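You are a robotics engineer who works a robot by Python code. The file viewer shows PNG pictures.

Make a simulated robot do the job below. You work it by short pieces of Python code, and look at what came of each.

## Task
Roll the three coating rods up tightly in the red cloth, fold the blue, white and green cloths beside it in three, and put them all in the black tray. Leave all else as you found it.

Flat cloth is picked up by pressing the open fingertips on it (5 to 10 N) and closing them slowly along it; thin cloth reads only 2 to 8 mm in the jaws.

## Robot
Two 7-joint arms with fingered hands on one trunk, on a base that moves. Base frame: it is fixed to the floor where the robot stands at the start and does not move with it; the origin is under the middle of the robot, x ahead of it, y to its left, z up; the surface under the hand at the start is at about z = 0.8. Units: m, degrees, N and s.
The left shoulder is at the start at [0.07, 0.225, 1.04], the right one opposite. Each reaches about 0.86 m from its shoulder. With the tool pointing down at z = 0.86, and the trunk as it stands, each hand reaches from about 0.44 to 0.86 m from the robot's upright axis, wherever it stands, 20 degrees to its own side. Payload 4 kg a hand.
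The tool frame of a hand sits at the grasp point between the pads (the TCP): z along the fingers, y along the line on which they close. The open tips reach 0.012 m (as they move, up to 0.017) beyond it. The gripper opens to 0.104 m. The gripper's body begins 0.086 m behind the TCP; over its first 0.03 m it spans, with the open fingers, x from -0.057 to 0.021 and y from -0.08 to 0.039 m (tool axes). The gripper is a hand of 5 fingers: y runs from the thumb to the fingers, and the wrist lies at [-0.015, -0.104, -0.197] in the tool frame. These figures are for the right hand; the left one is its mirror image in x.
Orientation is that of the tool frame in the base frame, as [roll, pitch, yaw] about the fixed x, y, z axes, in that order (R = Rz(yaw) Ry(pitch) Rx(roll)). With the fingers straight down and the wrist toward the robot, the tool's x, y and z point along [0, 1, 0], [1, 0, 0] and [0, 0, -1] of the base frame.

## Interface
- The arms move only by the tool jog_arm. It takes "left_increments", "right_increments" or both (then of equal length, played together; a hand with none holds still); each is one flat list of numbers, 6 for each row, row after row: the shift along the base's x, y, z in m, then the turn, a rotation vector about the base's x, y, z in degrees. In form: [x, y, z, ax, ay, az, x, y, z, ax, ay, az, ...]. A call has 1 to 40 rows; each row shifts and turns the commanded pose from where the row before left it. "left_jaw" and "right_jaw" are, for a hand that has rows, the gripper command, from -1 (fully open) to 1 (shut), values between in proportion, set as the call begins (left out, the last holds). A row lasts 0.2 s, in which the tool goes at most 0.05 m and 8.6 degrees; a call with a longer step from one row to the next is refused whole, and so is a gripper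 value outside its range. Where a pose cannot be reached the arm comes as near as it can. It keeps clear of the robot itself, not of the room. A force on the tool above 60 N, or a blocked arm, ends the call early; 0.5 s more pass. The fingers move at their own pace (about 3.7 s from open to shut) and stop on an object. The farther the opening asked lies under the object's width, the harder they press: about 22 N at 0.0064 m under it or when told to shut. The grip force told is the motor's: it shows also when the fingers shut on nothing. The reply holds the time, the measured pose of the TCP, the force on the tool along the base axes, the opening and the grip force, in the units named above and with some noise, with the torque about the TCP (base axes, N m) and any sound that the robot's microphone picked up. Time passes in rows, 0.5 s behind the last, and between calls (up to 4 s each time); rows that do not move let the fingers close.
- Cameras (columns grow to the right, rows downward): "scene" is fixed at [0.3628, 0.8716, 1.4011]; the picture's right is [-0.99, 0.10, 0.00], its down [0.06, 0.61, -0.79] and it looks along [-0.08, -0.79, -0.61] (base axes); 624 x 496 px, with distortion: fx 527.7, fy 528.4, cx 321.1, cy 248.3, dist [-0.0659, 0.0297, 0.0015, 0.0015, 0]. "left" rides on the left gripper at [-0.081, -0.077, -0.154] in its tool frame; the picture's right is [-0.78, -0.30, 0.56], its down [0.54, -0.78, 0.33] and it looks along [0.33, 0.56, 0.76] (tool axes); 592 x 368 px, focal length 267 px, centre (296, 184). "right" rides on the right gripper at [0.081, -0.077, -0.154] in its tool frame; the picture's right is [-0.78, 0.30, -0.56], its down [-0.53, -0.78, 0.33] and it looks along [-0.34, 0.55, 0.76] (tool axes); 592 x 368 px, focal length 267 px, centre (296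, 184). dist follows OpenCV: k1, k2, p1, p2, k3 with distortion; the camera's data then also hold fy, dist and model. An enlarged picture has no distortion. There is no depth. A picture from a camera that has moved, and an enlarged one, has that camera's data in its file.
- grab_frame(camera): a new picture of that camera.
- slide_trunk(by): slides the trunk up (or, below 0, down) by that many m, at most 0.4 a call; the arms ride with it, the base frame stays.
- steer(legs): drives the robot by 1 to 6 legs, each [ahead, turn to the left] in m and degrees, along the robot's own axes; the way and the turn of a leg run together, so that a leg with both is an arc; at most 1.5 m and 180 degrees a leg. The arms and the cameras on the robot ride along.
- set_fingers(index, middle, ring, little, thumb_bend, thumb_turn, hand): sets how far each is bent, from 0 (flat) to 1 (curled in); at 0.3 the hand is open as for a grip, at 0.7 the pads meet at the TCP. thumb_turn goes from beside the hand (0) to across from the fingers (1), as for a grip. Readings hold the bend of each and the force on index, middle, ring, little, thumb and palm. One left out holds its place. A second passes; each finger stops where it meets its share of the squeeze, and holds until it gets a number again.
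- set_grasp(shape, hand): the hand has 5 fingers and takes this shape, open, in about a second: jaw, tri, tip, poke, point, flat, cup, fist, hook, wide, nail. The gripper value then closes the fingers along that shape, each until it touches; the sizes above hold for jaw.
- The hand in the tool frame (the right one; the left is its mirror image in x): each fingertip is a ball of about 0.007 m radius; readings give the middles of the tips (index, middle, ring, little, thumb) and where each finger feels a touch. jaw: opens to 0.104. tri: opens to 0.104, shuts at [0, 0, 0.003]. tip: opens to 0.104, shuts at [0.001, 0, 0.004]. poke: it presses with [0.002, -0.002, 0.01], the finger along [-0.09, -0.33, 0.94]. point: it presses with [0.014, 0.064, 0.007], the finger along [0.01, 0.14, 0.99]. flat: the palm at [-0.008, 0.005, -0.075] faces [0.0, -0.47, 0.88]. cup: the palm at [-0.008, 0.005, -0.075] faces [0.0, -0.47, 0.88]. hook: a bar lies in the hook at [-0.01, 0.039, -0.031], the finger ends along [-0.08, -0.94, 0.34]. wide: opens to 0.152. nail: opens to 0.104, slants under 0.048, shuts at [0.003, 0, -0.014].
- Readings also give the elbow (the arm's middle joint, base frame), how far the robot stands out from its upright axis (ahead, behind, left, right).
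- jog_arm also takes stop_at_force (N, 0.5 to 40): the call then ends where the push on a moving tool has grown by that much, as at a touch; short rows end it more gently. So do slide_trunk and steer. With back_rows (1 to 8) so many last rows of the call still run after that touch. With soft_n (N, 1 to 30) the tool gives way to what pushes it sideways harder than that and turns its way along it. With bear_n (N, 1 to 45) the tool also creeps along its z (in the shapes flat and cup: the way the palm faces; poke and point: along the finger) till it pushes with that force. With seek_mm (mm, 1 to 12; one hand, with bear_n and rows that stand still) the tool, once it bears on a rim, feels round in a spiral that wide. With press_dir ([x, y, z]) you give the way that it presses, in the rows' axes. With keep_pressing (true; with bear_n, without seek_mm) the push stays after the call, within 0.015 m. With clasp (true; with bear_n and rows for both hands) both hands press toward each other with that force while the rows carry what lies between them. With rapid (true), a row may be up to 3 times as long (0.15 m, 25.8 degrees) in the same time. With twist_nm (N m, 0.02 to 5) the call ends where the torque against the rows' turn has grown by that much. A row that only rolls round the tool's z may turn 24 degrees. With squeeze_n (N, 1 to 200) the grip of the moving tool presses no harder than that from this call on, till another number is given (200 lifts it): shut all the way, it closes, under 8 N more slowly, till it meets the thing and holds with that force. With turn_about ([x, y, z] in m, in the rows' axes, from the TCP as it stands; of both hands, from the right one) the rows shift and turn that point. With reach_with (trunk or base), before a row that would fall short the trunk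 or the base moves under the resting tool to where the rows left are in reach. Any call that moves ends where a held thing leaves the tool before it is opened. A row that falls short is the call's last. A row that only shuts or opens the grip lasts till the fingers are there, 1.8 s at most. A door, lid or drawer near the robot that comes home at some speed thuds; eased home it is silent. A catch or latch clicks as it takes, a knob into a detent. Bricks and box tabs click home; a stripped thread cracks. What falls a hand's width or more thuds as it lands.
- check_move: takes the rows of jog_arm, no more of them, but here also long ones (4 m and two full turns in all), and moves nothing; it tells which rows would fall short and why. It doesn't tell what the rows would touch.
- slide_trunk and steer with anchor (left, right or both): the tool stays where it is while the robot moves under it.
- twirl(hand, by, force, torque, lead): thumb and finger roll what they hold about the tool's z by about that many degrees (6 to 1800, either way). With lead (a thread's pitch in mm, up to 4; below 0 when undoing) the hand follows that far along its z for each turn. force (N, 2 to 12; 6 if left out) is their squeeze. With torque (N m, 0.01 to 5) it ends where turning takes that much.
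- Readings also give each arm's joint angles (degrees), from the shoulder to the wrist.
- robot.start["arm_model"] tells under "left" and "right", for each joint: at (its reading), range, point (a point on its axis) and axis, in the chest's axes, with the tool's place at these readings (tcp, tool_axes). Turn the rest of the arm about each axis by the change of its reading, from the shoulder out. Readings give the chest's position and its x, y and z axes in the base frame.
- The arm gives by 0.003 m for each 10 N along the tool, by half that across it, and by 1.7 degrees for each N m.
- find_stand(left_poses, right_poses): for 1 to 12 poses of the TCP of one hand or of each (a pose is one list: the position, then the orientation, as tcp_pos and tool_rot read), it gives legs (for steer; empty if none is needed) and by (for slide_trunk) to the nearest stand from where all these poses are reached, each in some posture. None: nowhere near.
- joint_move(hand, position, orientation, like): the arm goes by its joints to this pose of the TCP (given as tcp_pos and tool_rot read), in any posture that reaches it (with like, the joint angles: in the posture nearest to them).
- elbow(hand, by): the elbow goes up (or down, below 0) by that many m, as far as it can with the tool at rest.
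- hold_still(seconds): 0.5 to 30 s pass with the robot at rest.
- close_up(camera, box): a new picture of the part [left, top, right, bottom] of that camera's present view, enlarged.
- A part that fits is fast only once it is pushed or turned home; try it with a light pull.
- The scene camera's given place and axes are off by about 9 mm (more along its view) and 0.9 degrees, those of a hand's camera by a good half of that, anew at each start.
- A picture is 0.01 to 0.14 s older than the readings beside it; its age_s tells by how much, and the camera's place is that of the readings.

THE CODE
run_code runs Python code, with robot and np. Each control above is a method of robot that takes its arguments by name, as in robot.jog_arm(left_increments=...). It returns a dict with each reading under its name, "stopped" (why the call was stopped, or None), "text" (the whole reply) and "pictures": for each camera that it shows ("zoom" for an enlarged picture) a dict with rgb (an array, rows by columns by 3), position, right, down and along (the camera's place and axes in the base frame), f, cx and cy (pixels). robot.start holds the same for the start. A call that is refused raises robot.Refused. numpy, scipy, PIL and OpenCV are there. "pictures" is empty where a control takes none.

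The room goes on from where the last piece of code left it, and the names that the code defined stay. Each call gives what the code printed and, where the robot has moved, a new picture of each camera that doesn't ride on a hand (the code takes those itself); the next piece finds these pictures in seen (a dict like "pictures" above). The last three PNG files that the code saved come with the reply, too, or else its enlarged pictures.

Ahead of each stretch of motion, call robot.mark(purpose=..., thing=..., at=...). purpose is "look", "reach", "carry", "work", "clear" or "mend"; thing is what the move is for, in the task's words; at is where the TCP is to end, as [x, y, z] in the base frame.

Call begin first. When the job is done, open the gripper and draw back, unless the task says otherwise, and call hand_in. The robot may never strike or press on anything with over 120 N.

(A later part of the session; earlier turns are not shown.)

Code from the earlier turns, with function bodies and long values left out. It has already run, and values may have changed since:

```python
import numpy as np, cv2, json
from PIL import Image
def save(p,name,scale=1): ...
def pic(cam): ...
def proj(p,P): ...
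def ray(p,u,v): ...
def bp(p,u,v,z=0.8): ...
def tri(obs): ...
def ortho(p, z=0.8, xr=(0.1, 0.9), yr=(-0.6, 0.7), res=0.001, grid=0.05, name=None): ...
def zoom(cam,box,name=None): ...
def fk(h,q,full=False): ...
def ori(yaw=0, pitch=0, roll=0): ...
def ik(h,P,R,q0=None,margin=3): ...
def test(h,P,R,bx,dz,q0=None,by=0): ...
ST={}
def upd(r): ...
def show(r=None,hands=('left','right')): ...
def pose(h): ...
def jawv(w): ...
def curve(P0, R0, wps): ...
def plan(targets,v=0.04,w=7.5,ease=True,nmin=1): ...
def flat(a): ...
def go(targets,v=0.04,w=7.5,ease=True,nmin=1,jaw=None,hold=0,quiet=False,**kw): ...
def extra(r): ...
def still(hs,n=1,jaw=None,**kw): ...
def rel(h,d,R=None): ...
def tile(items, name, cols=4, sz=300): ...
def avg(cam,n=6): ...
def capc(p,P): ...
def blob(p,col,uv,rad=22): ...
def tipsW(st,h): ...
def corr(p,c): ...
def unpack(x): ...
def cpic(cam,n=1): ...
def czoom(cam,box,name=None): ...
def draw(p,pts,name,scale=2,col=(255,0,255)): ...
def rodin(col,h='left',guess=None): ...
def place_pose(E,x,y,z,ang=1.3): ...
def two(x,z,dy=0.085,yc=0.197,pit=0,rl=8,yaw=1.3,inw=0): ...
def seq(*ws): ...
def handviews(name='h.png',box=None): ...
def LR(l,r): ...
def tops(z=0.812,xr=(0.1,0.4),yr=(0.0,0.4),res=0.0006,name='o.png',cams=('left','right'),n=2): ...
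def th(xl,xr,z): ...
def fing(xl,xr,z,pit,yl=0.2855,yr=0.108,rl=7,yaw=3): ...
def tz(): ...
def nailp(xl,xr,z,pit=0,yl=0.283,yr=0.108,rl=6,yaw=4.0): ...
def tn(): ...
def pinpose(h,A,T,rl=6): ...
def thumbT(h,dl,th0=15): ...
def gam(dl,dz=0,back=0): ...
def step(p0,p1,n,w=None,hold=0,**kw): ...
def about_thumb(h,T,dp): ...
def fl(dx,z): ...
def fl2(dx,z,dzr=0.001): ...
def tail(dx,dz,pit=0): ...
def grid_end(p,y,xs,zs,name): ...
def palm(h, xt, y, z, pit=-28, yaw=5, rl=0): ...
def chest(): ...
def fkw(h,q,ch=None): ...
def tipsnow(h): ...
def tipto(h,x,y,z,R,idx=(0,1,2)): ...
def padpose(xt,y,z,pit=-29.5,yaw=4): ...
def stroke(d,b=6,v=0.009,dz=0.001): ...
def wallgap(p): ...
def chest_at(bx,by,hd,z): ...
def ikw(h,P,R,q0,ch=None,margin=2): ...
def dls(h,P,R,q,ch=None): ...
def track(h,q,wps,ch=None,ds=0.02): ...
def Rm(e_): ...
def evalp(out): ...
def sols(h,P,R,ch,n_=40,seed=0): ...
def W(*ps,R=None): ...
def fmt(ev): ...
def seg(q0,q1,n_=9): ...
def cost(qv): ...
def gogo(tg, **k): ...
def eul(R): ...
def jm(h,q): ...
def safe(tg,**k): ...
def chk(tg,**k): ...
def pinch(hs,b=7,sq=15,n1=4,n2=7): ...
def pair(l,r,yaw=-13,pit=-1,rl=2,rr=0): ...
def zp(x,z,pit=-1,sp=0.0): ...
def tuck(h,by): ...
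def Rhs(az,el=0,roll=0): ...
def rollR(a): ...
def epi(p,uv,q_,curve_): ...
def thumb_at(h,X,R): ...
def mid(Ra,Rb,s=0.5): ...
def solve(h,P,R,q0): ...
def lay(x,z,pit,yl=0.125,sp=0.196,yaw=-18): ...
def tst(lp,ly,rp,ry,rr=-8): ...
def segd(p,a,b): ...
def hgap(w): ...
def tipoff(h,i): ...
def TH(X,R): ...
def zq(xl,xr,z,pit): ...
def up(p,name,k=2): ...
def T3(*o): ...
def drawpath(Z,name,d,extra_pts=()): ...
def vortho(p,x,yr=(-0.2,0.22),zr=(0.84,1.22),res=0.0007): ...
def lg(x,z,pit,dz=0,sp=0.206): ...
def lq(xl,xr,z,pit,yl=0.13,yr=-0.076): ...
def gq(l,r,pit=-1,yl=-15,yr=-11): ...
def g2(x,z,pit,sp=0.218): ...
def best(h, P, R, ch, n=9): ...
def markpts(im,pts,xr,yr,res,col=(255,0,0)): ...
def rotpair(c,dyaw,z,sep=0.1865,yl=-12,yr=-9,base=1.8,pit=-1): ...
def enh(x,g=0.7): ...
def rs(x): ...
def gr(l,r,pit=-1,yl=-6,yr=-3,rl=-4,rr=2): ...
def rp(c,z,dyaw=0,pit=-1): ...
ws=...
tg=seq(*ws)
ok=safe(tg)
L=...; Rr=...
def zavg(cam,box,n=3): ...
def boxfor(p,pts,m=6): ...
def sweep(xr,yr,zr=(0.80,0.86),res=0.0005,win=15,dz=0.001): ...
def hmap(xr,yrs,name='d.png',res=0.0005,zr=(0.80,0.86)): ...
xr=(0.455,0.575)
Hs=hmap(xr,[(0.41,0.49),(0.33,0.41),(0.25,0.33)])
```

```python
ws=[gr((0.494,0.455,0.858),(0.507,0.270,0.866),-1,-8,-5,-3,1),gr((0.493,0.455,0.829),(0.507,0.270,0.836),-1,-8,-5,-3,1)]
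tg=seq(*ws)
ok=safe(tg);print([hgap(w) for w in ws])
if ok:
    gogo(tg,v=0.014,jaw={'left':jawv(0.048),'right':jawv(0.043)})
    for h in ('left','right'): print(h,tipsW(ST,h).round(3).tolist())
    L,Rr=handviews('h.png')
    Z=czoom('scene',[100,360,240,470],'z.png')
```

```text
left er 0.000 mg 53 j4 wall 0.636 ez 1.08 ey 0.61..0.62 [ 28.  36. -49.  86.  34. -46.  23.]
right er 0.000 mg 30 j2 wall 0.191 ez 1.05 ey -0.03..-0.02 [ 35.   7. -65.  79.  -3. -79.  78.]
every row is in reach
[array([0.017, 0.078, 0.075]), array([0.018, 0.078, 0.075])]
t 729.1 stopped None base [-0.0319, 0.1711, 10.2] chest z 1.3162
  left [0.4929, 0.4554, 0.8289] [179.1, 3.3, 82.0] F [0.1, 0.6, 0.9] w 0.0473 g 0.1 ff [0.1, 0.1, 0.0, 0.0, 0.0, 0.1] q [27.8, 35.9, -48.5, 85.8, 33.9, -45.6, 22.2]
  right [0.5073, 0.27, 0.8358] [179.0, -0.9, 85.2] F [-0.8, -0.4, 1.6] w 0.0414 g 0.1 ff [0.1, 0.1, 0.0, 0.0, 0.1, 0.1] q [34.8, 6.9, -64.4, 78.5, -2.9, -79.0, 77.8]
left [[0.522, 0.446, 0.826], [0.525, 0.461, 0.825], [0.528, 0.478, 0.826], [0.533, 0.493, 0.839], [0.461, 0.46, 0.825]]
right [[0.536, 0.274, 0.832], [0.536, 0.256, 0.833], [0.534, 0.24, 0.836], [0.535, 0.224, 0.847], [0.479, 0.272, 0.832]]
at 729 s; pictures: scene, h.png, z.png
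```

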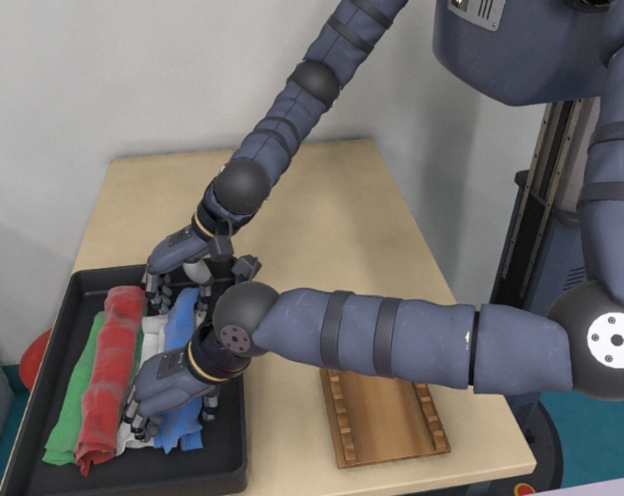

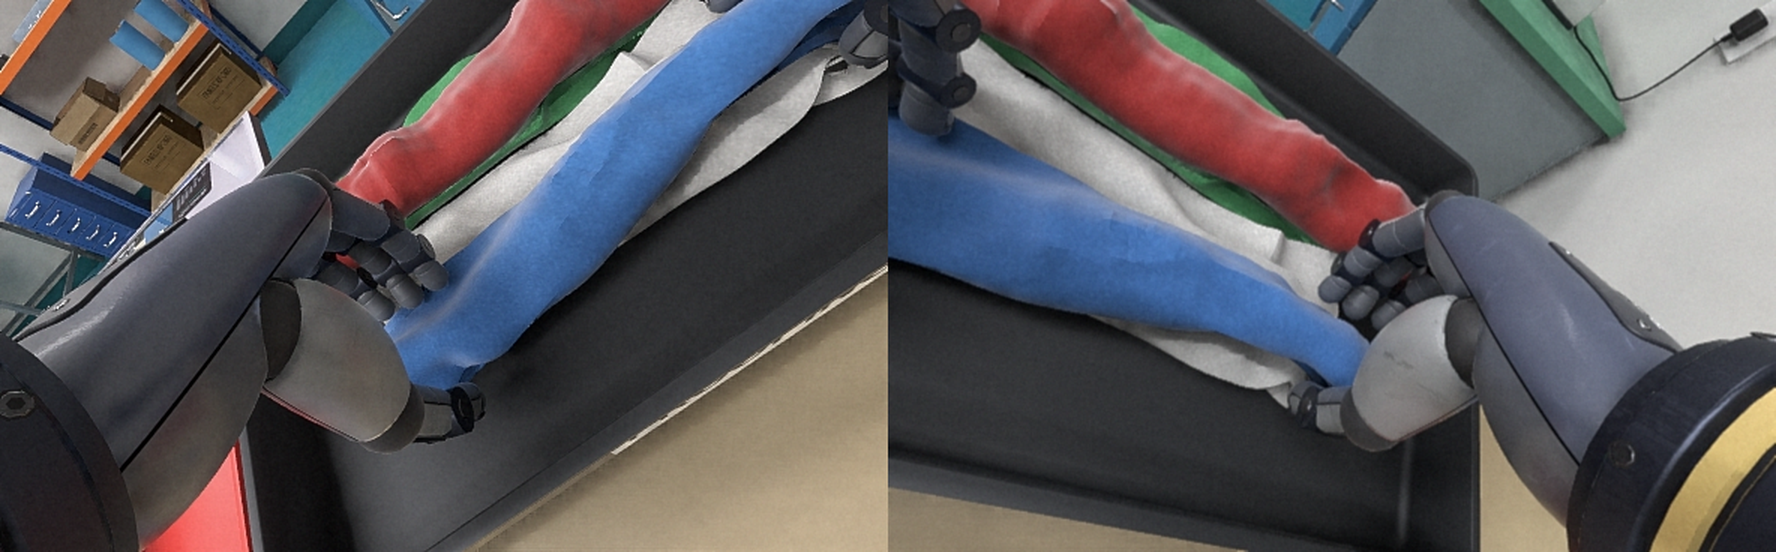

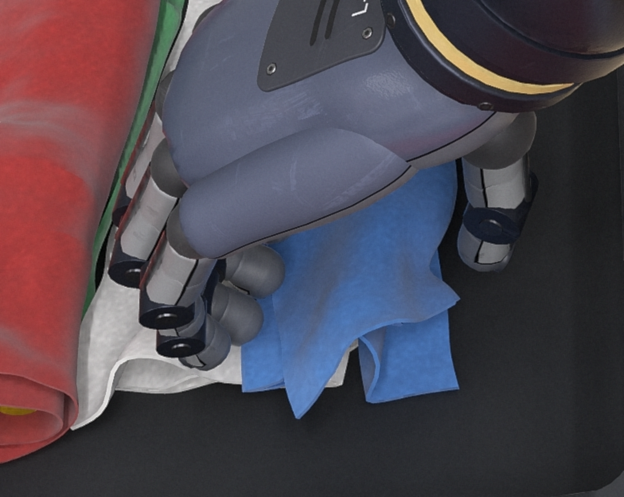

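```python
w=gr((0.494,0.455,0.8255),(0.507,0.270,0.834),-1,-8,-5,-3,1)
go(seq(w),v=0.002,hold=7,jaw={'left':1,'right':1},squeeze_n=15)
for h in ('left','right'): print(h,tipsW(ST,h).round(3).tolist())
if ST['left_grasp_force']>10 and ST['right_grasp_force']>10:
    w=gr((0.492,0.455,0.862),(0.503,0.270,0.866),-1,-8,-5,-3,1)
    go(seq(w),v=0.012)
L,Rr=handviews('h.png')
Z=czoom('scene',[100,360,240,470],'z.png')
```

```text
t 731.4 stopped None base [-0.0319, 0.1711, 10.2] chest z 1.3162
  left [0.4943, 0.4545, 0.8271] [179.0, 2.7, 82.1] F [0.4, -0.2, 2.3] w 0.0 g 7.6 ff [0.1, 0.0, 0.0, 0.0, 0.1, 0.0] q [27.9, 35.4, -48.6, 85.4, 33.0, -45.6, 22.4]
  right [0.5061, 0.2702, 0.835] [179.0, -0.9, 84.7] F [-0.1, 0.0, 1.1] w 0.0 g 14.4 ff [0.0, 0.1, 0.0, 0.0, 0.1, 0.0] q [34.6, 6.6, -64.4, 78.3, -3.3, -79.2, 78.3]
left [[0.499, 0.448, 0.821], [0.501, 0.466, 0.822], [0.498, 0.482, 0.825], [0.502, 0.497, 0.837], [0.481, 0.456, 0.823]]
right [[0.511, 0.274, 0.83], [0.51, 0.259, 0.83], [0.502, 0.243, 0.834], [0.503, 0.227, 0.846], [0.495, 0.272, 0.83]]
at 733 s; pictures: scene, h.png, z.png
```

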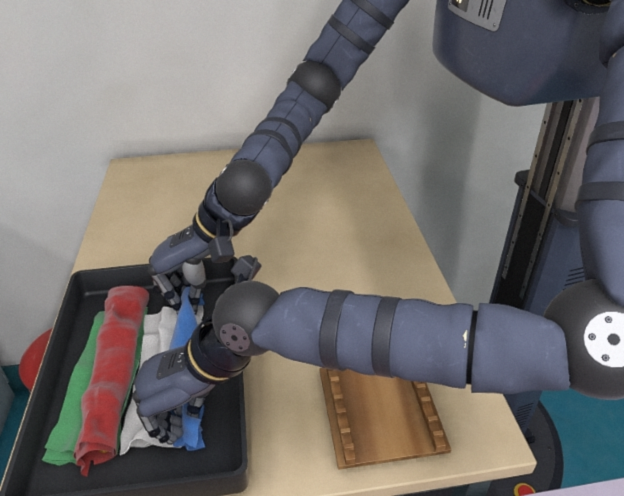

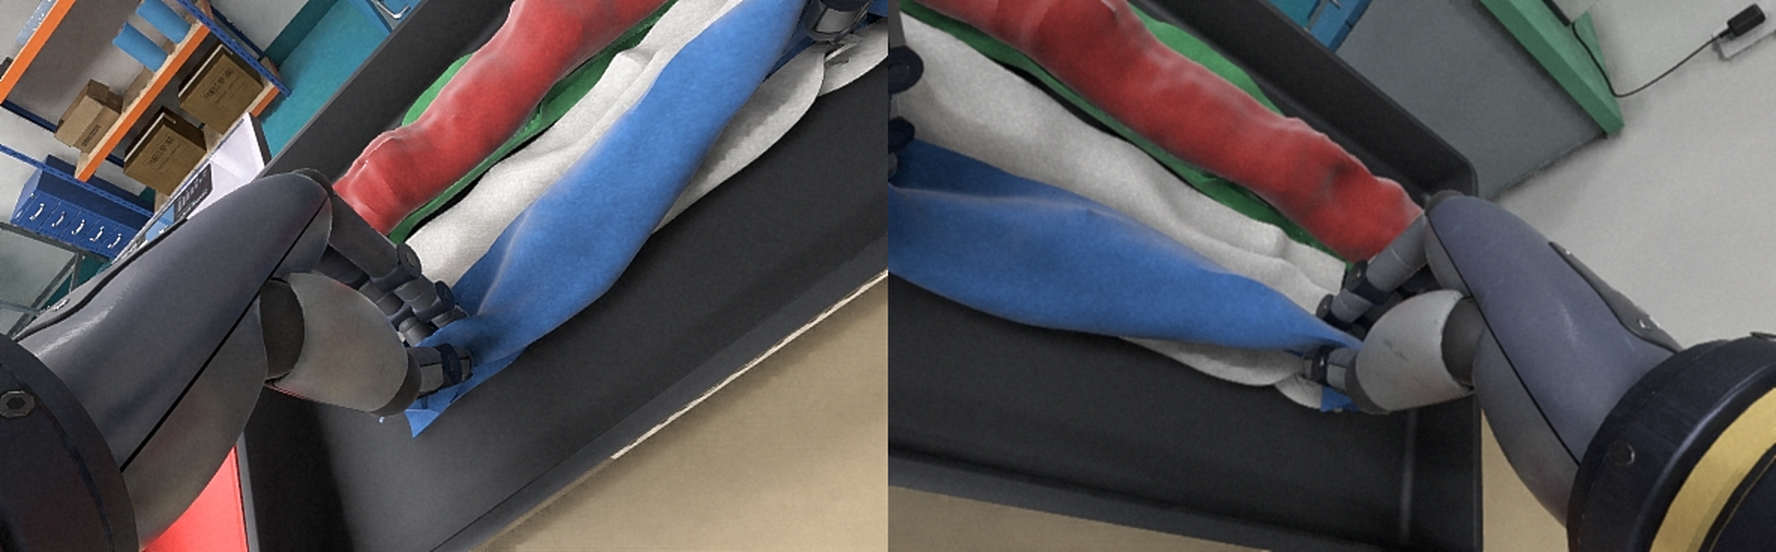

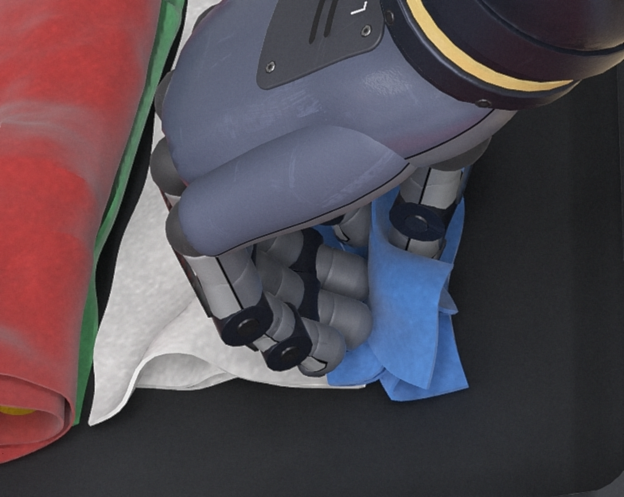

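```python
w=gr((0.492,0.455,0.862),(0.503,0.270,0.866),-1,-8,-5,-3,1)
go(seq(w),v=0.012)
L,Rr=handviews('h.png')
Z=czoom('scene',[100,350,240,460],'z.png')
```

```text
t 733.7 stopped None base [-0.0319, 0.1711, 10.2] chest z 1.3156
  left [0.4915, 0.4558, 0.8609] [179.1, 3.2, 81.5] F [0.5, 0.1, -1.2] w 0.0 g 15.2 ff [0.0, 0.0, 0.0, 0.0, 0.1, 0.0] q [29.0, 38.1, -47.4, 91.0, 35.6, -50.0, 22.8]
  right [0.5037, 0.2703, 0.866] [179.0, -0.9, 85.2] F [-0.5, 0.9, -1.6] w 0.0 g 15.2 ff [0.0, 0.0, 0.1, 0.0, 0.0, 0.0] q [36.2, 8.0, -64.1, 83.9, -1.1, -84.0, 76.9]
at 734 s; pictures: scene, h.png, z.png
```

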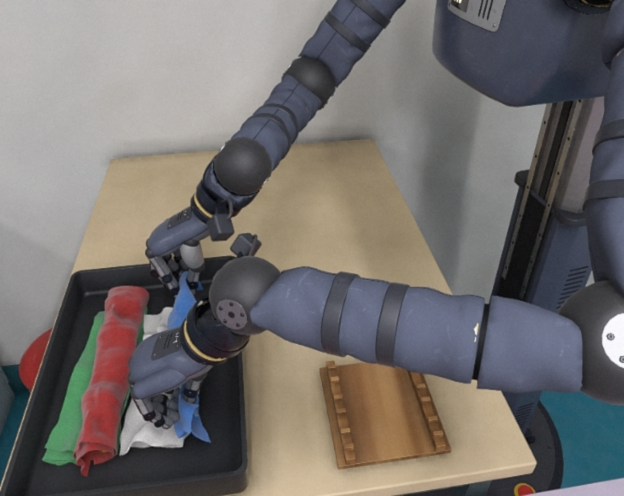

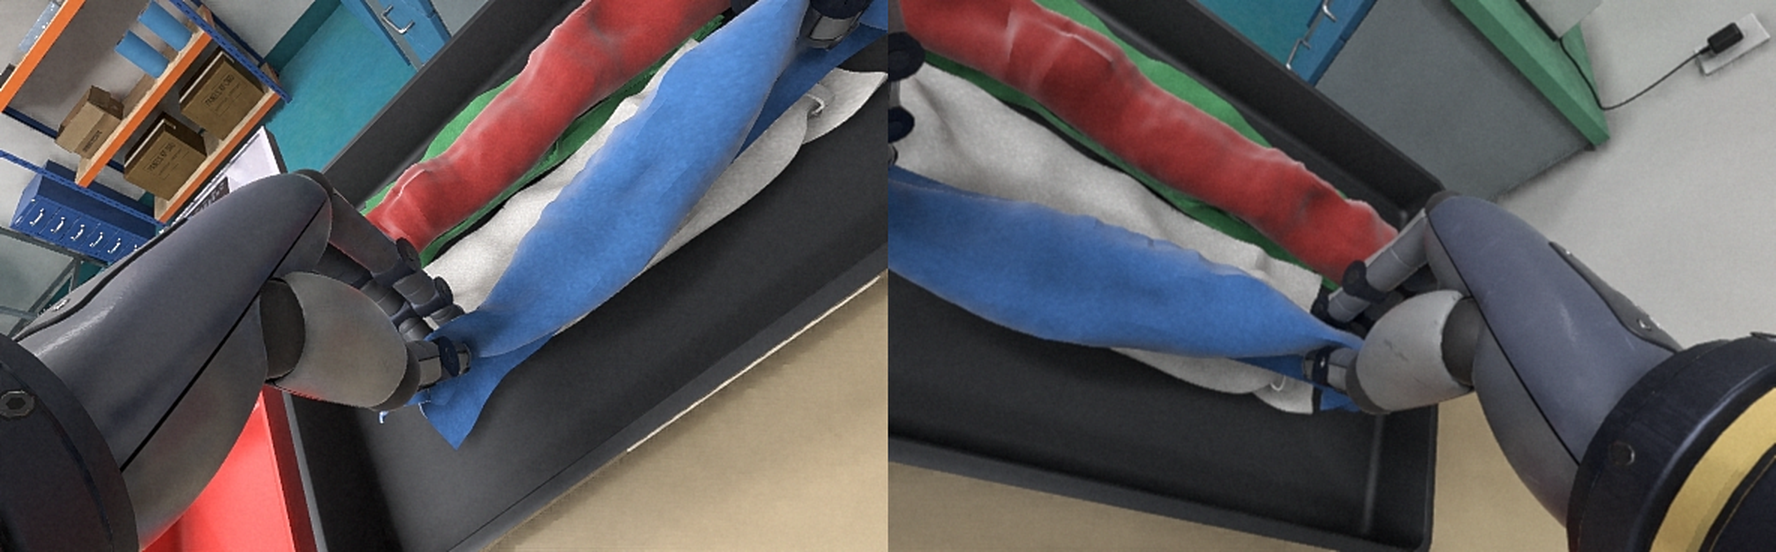

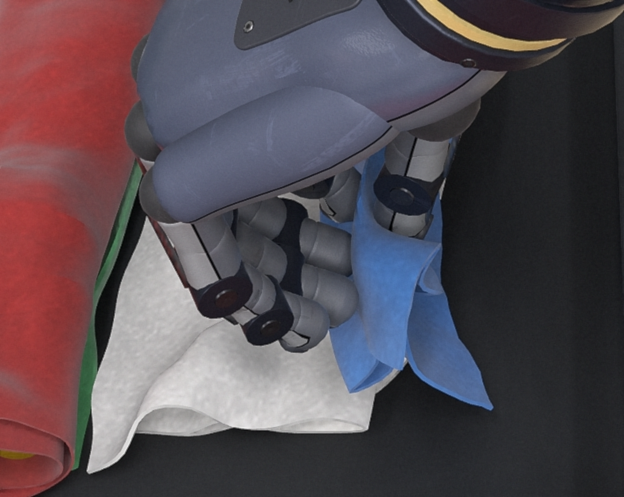

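```python
def gb(x,y,z,pit=-1,dx=0.009,sep=0.185,yl=-8,yr=-5): return gr((x-dx/2,y+sep/2,z),(x+dx/2,y-sep/2,z),pit,yl,yr,-3,1)
ws=[gb(0.485,0.355,0.905),gb(0.42,0.29,0.915),gb(0.345,0.22,0.90),gb(0.322,0.205,0.858)]
tg=seq(*ws)
ok=safe(tg);print([hgap(w) for w in ws])
```

```text
left er 0.000 mg 18 j4 wall 0.601 ez 1.04 ey 0.58..0.63 [  8.  33. -57. 122.  -1. -68.  49.]
right er 0.000 mg 15 j4 wall 0.050 ez 1.04 ey -0.21..-0.03 [ 14.  37. -71. 126. -13. -92.  88.]
every row is in reach
[array([0.015, 0.077, 0.074]), array([0.015, 0.077, 0.074]), array([0.015, 0.077, 0.074]), array([0.015, 0.077, 0.074])]
at 734 s; pictures: scene
```

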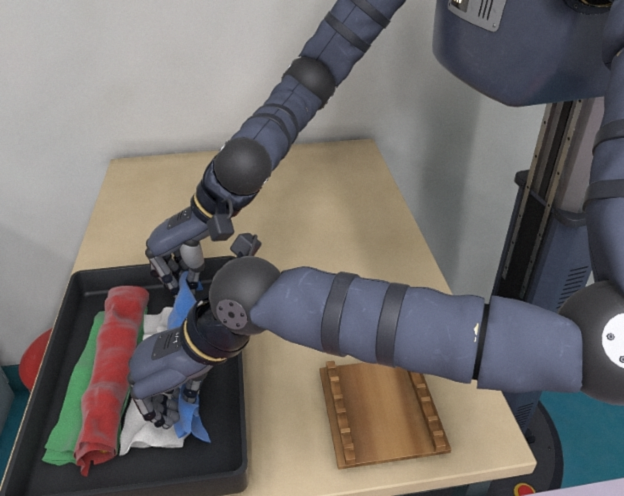

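```python
robot.mark(purpose='mend',thing='blue cloth',at=[0.318,0.297,0.815])
go(tg,v=0.03)
print(ST['right_elbow'])
L,Rr=handviews('h.png')
Z=czoom('scene',[255,205,375,360],'z.png')
Z2=czoom('scene',[275,280,355,350],'z2.png')
```

```text
t 737.0 stopped None base [-0.032, 0.1711, 10.2] chest z 1.3158
  left [0.3174, 0.2978, 0.8583] [179.0, 3.0, 82.3] F [0.0, 1.2, 0.1] w 0.0 g 14.4 ff [0.1, 0.0, 0.0, 0.0, 0.1, 0.0] q [8.1, 33.4, -57.1, 121.9, -1.3, -68.2, 49.7]
  right [0.3259, 0.1118, 0.8578] [178.9, -1.1, 84.8] F [0.1, 0.5, 2.4] w 0.0 g 15.2 ff [0.0, 0.1, 0.1, 0.1, 0.0, 0.1] q [13.5, 37.0, -70.8, 125.7, -13.8, -92.4, 88.6]
[0.182, -0.206, 1.05]
at 737 s; pictures: scene, h.png, z.png, z2.png
```

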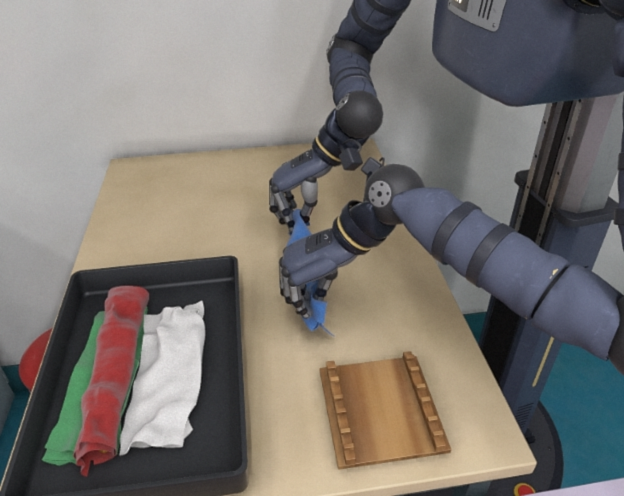

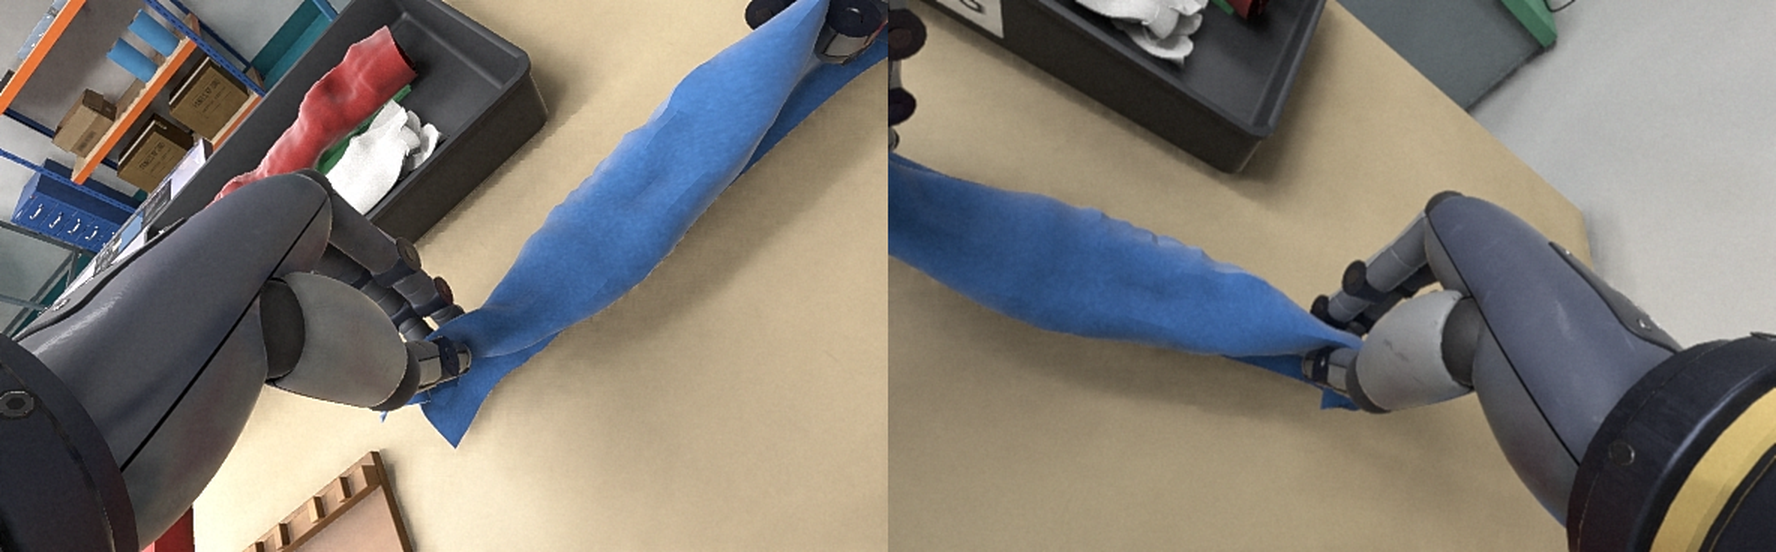

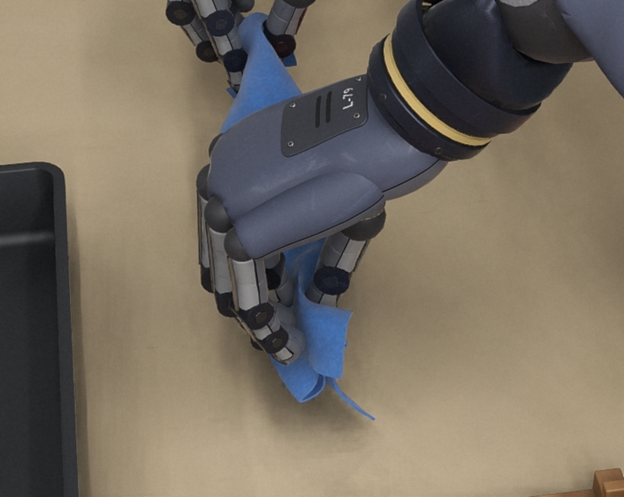

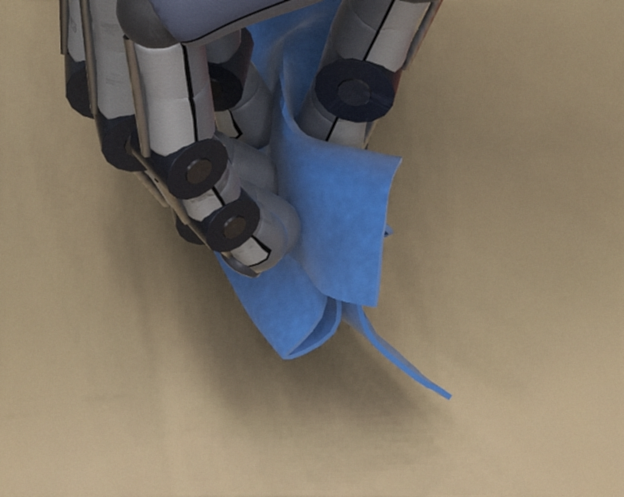

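```python
go(seq(gb(0.325,0.205,0.828)),v=0.01)
L,Rr=handviews('h.png')
Z=czoom('scene',[255,205,375,360],'z.png')
```

```text
t 738.3 stopped None base [-0.0319, 0.1711, 10.2] chest z 1.3157
  left [0.3208, 0.2979, 0.8274] [179.0, 2.9, 82.2] F [0.7, 1.2, 1.2] w 0.0 g 15.0 ff [0.0, 0.1, 0.1, 0.1, 0.1, 0.0] q [7.9, 32.9, -58.6, 116.3, -3.2, -63.0, 51.2]
  right [0.3294, 0.1134, 0.8279] [178.9, -1.1, 84.8] F [0.0, -0.9, 0.9] w 0.0 g 14.7 ff [0.1, 0.0, 0.0, 0.1, 0.0, 0.1] q [12.4, 36.1, -71.2, 120.2, -15.2, -87.6, 90.2]
at 738 s; pictures: scene, h.png, z.png
```

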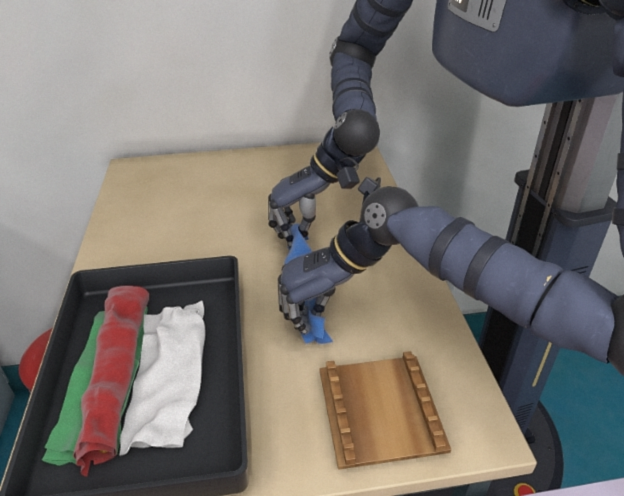

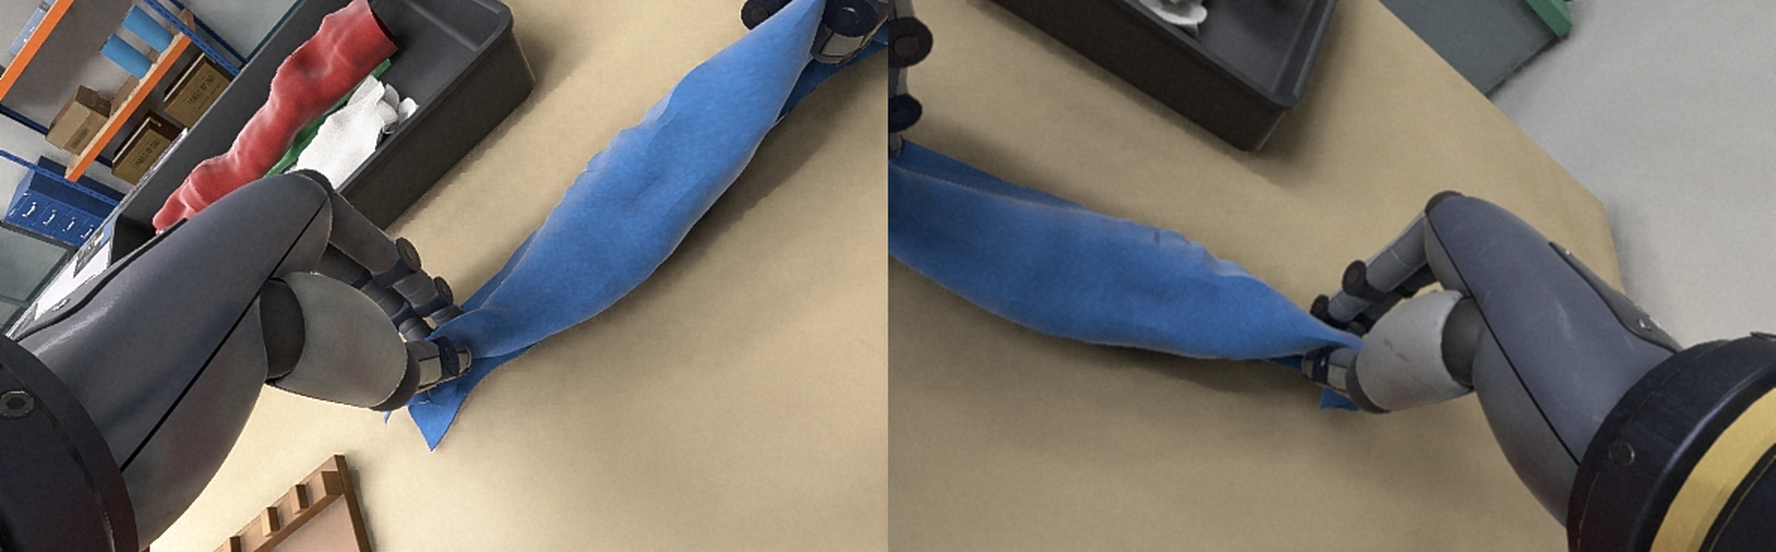

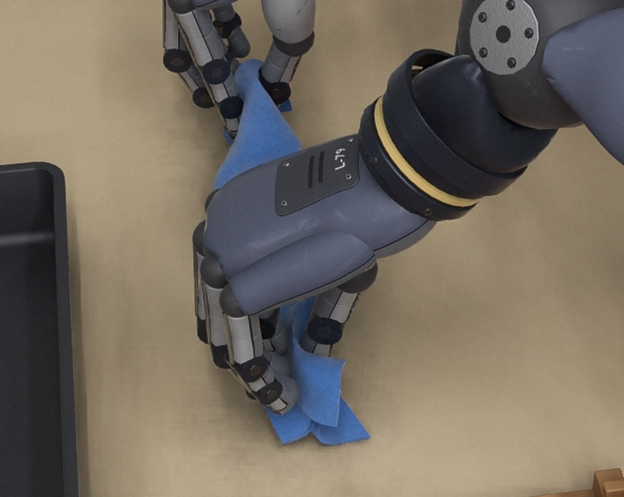

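```python
go(seq(gb(0.338,0.205,0.826),gb(0.346,0.205,0.819)),v=0.007)
L,Rr=handviews('h.png')
Z=czoom('scene',[240,205,360,360],'z.png')
```

```text
t 739.8 stopped None base [-0.032, 0.1711, 10.2] chest z 1.3159
  left [0.3413, 0.2968, 0.8213] [178.9, 3.1, 81.7] F [-0.6, -0.4, 7.3] w 0.0 g 14.5 ff [0.0, 0.0, 0.0, 0.0, 0.0, 0.0] q [10.4, 31.2, -58.2, 112.3, -0.7, -61.1, 49.5]
  right [0.3504, 0.1123, 0.82] [178.8, -1.1, 85.4] F [-1.1, -0.5, 3.9] w 0.0 g 15.2 ff [0.0, 0.0, 0.1, 0.0, 0.1, 0.1] q [14.0, 36.1, -69.8, 116.9, -13.0, -84.2, 89.0]
at 740 s; pictures: scene, h.png, z.png
```

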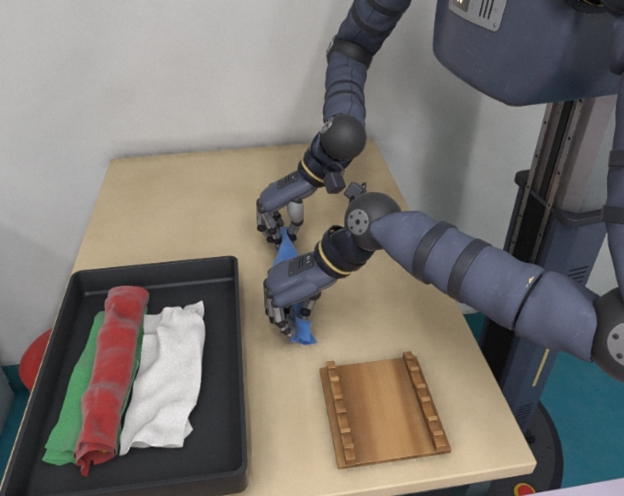

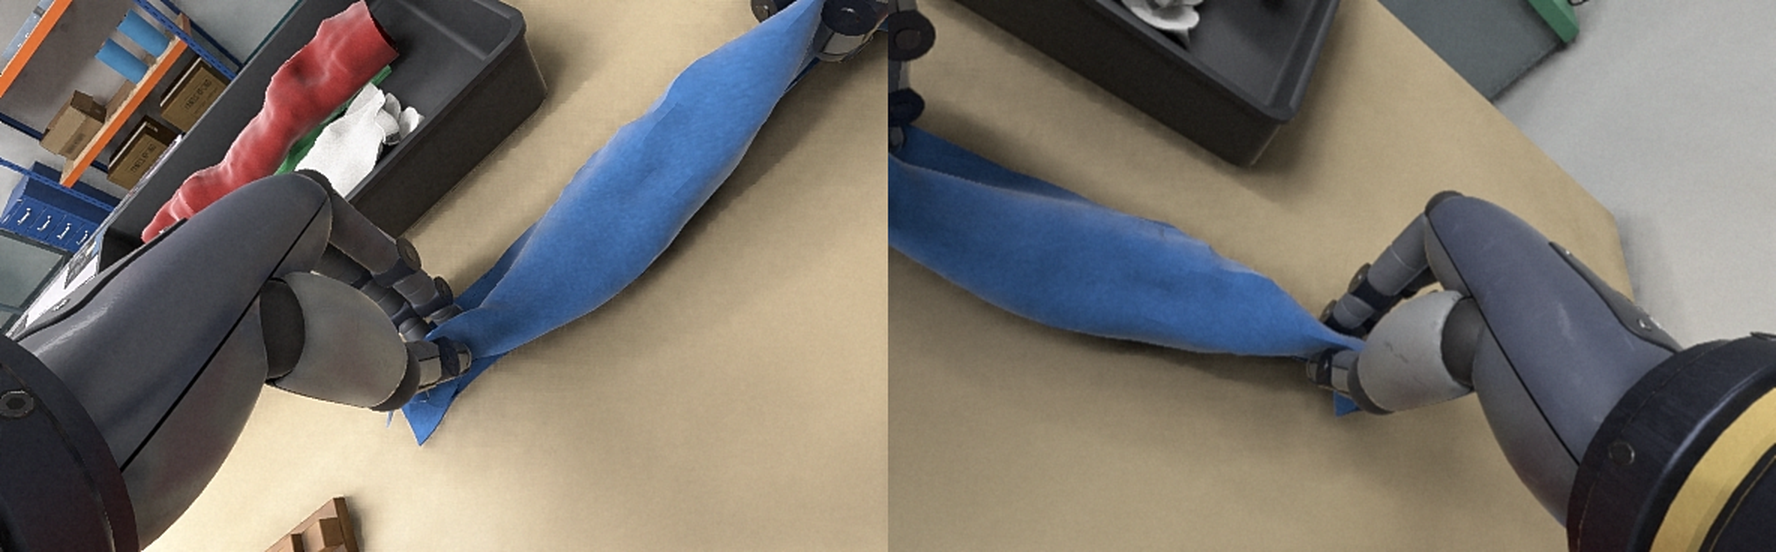

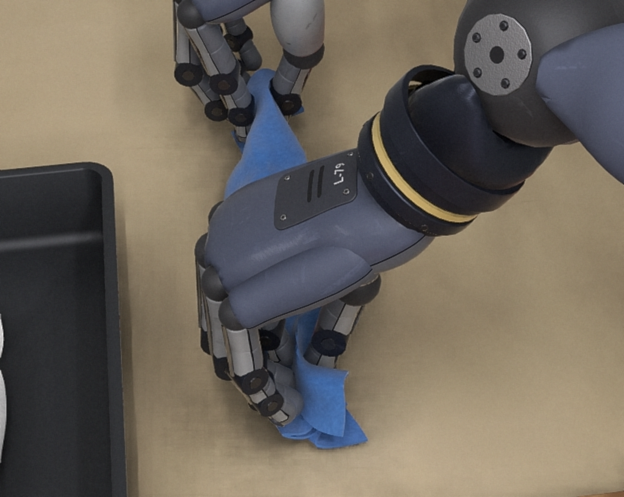

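```python
still(['left','right'],6,jaw={'left':jawv(0.010),'right':jawv(0.010)},bear_n=8,press_dir=[0,0,-1])
for h in ('left','right'): print(h,tipsW(ST,h).round(3).tolist())
L,Rr=handviews('h.png')
Z=czoom('scene',[240,205,360,360],'z.png')
```

```text
t 742.1 stopped None base [-0.0319, 0.1711, 10.2] chest z 1.3158
  left [0.3422, 0.2975, 0.8151] [178.8, 3.0, 81.7] F [0.6, 1.5, 7.8] w 0.0095 g 0.0 ff [0.1, 0.1, 0.0, 0.1, 0.0, 0.0] q [10.1, 31.0, -58.3, 111.2, -1.3, -60.1, 49.6]
  right [0.3511, 0.1121, 0.8134] [178.7, -1.0, 85.3] F [1.0, -0.1, 4.7] w 0.0106 g 0.2 ff [0.0, 0.0, 0.0, 0.1, 0.0, 0.0] q [13.6, 35.9, -69.9, 115.7, -13.6, -83.2, 89.4]
left [[0.354, 0.29, 0.812], [0.355, 0.307, 0.811], [0.358, 0.324, 0.813], [0.363, 0.338, 0.825], [0.329, 0.3, 0.812]]
right [[0.363, 0.117, 0.809], [0.361, 0.101, 0.811], [0.361, 0.084, 0.813], [0.363, 0.068, 0.825], [0.338, 0.113, 0.81]]
at 742 s; pictures: scene, h.png, z.png
```

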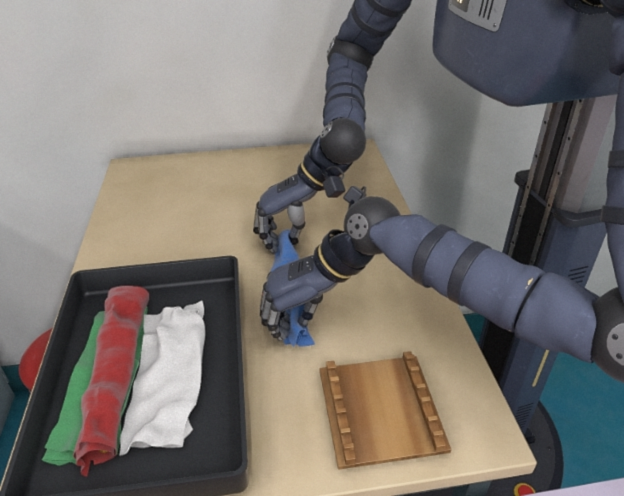

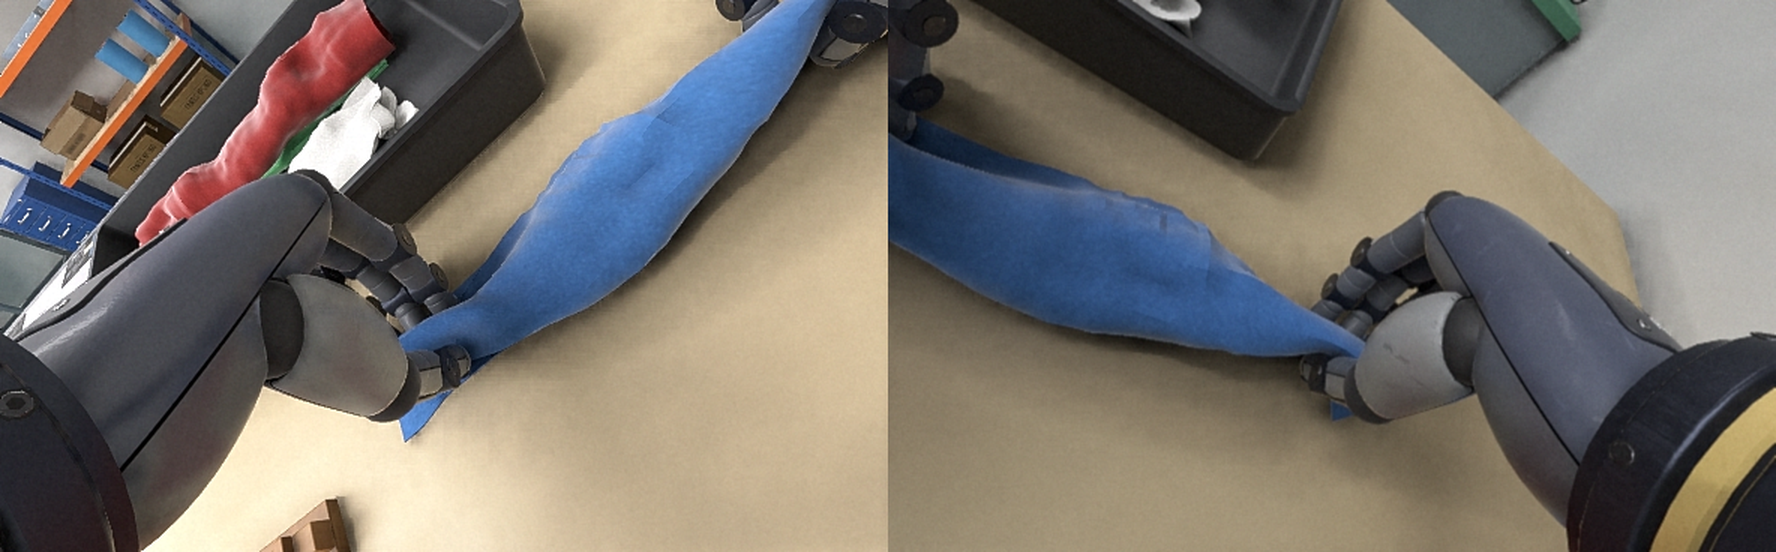

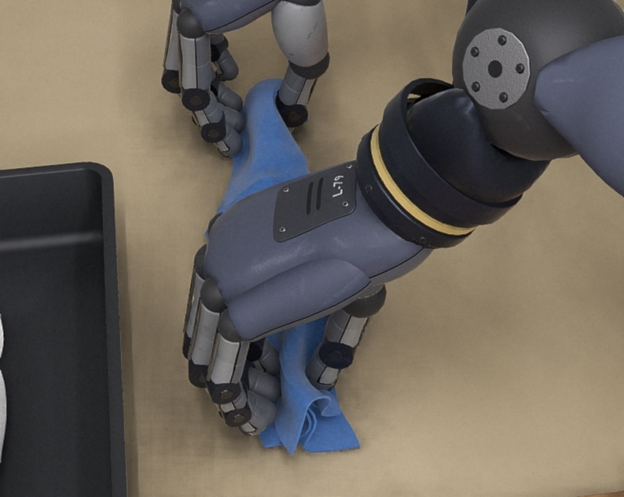

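```python
rows=[[-0.0017,0,0,0,0,0]]*8+[[0]*6]
a=np.array(rows,float).ravel().tolist()
r=upd(robot.jog_arm(left_increments=a,right_increments=a,left_jaw=jawv(0.055),right_jaw=jawv(0.055),bear_n=8,press_dir=[0,0,-1]));show();extra(r)
for h in ('left','right'): print(h,tipsW(ST,h).round(3).tolist())
L,Rr=handviews('h.png')
Z=czoom('scene',[240,205,360,360],'z.png')
```

```text
t 744.4 stopped None base [-0.0319, 0.1711, 10.2] chest z 1.3158
  left [0.33, 0.2969, 0.8136] [178.6, 3.0, 81.7] F [2.9, 1.8, 9.0] w 0.0311 g 0.6 ff [0.0, 0.1, 0.0, 0.0, 0.0, 0.1] q [8.2, 31.7, -58.4, 112.6, -3.2, -59.8, 50.5]
  right [0.3385, 0.1126, 0.8127] [178.9, -1.4, 85.3] F [3.5, -0.9, 9.9] w 0.0551 g 0.1 ff [0.0, 0.1, 0.0, 0.0, 7.0, 0.1] q [12.2, 35.9, -70.3, 116.7, -14.9, -83.7, 90.1]
left [[0.351, 0.287, 0.81], [0.351, 0.305, 0.81], [0.35, 0.322, 0.812], [0.354, 0.336, 0.824], [0.31, 0.299, 0.811]]
right [[0.373, 0.117, 0.81], [0.369, 0.1, 0.809], [0.371, 0.083, 0.812], [0.373, 0.066, 0.824], [0.304, 0.115, 0.809]]
at 744 s; pictures: scene, h.png, z.png
```

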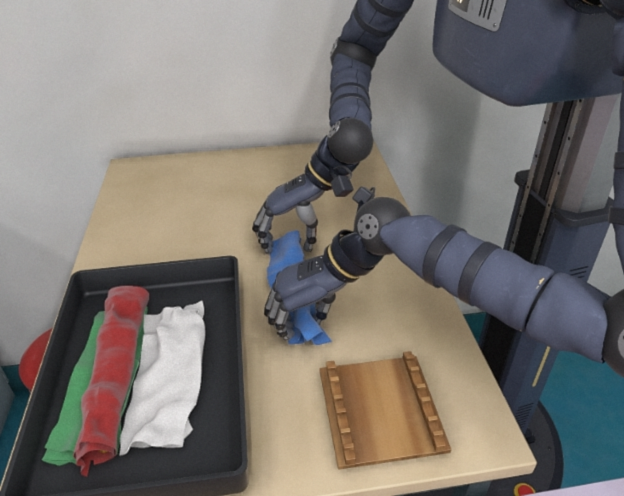

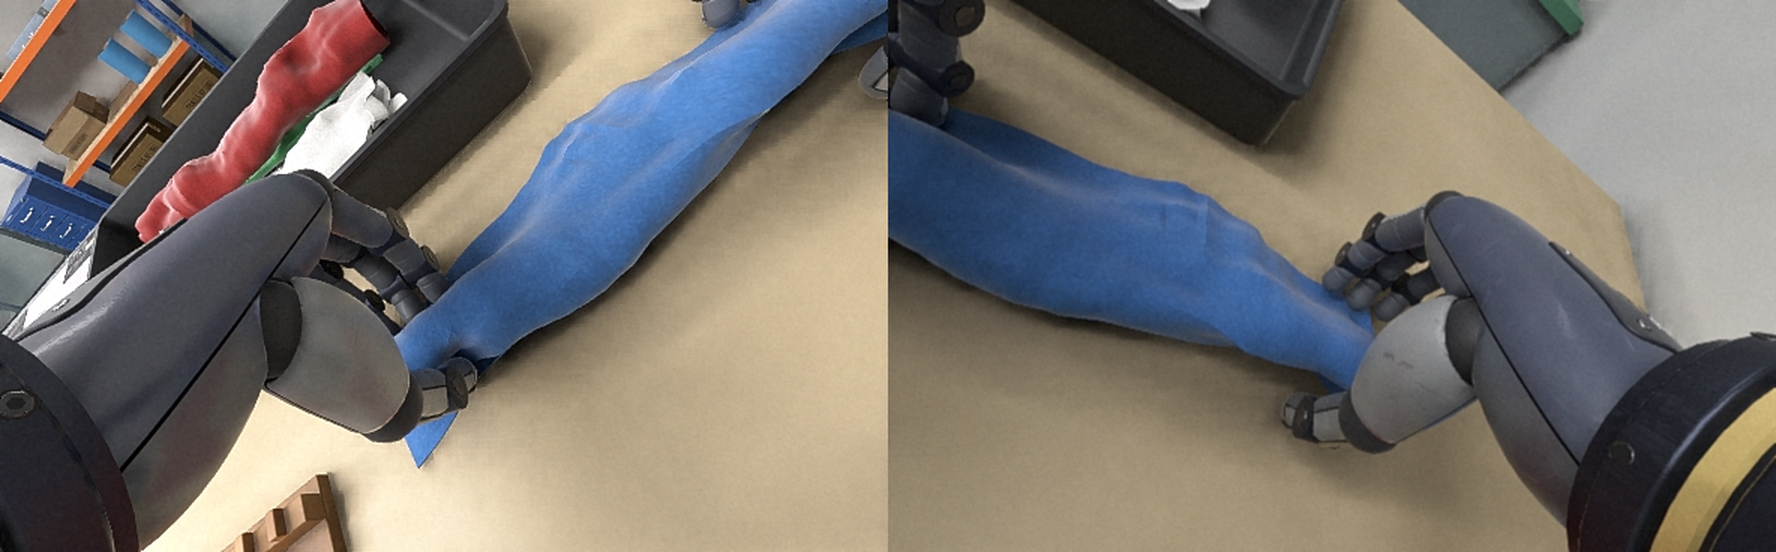

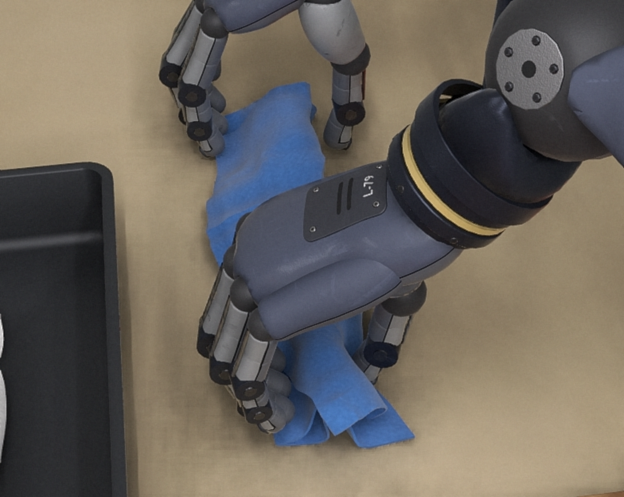

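```python
a=[0.0]*(6*6)
r=upd(robot.jog_arm(left_increments=a,left_jaw=jawv(0.058),bear_n=5,press_dir=[0,0,-1]));show();extra(r)
for h in ('left','right'): print(h,tipsW(ST,h).round(3).tolist())
L,Rr=handviews('h.png')
Z=czoom('scene',[240,205,360,360],'z.png')
```

```text
t 746.7 stopped None base [-0.0319, 0.1711, 10.2] chest z 1.3158
  left [0.3289, 0.2969, 0.8139] [178.6, 3.0, 81.7] F [2.8, 1.3, 6.4] w 0.0383 g 1.3 ff [0.0, 0.0, 0.0, 0.0, 0.0, 0.0] q [8.0, 31.8, -58.4, 112.8, -3.4, -60.0, 50.5]
  right [0.3381, 0.1125, 0.8125] [178.9, -1.1, 85.2] F [1.5, -0.4, 8.8] w 0.0565 g 0.0 ff [0.0, 0.0, 0.0, 0.1, 4.7, 0.1] q [12.2, 35.8, -70.4, 116.6, -15.1, -84.1, 90.0]
left [[0.354, 0.287, 0.811], [0.359, 0.303, 0.81], [0.356, 0.321, 0.814], [0.36, 0.337, 0.824], [0.308, 0.3, 0.811]]
right [[0.372, 0.117, 0.809], [0.372, 0.099, 0.809], [0.371, 0.083, 0.812], [0.372, 0.066, 0.824], [0.302, 0.116, 0.809]]
at 747 s; pictures: scene, h.png, z.png
```

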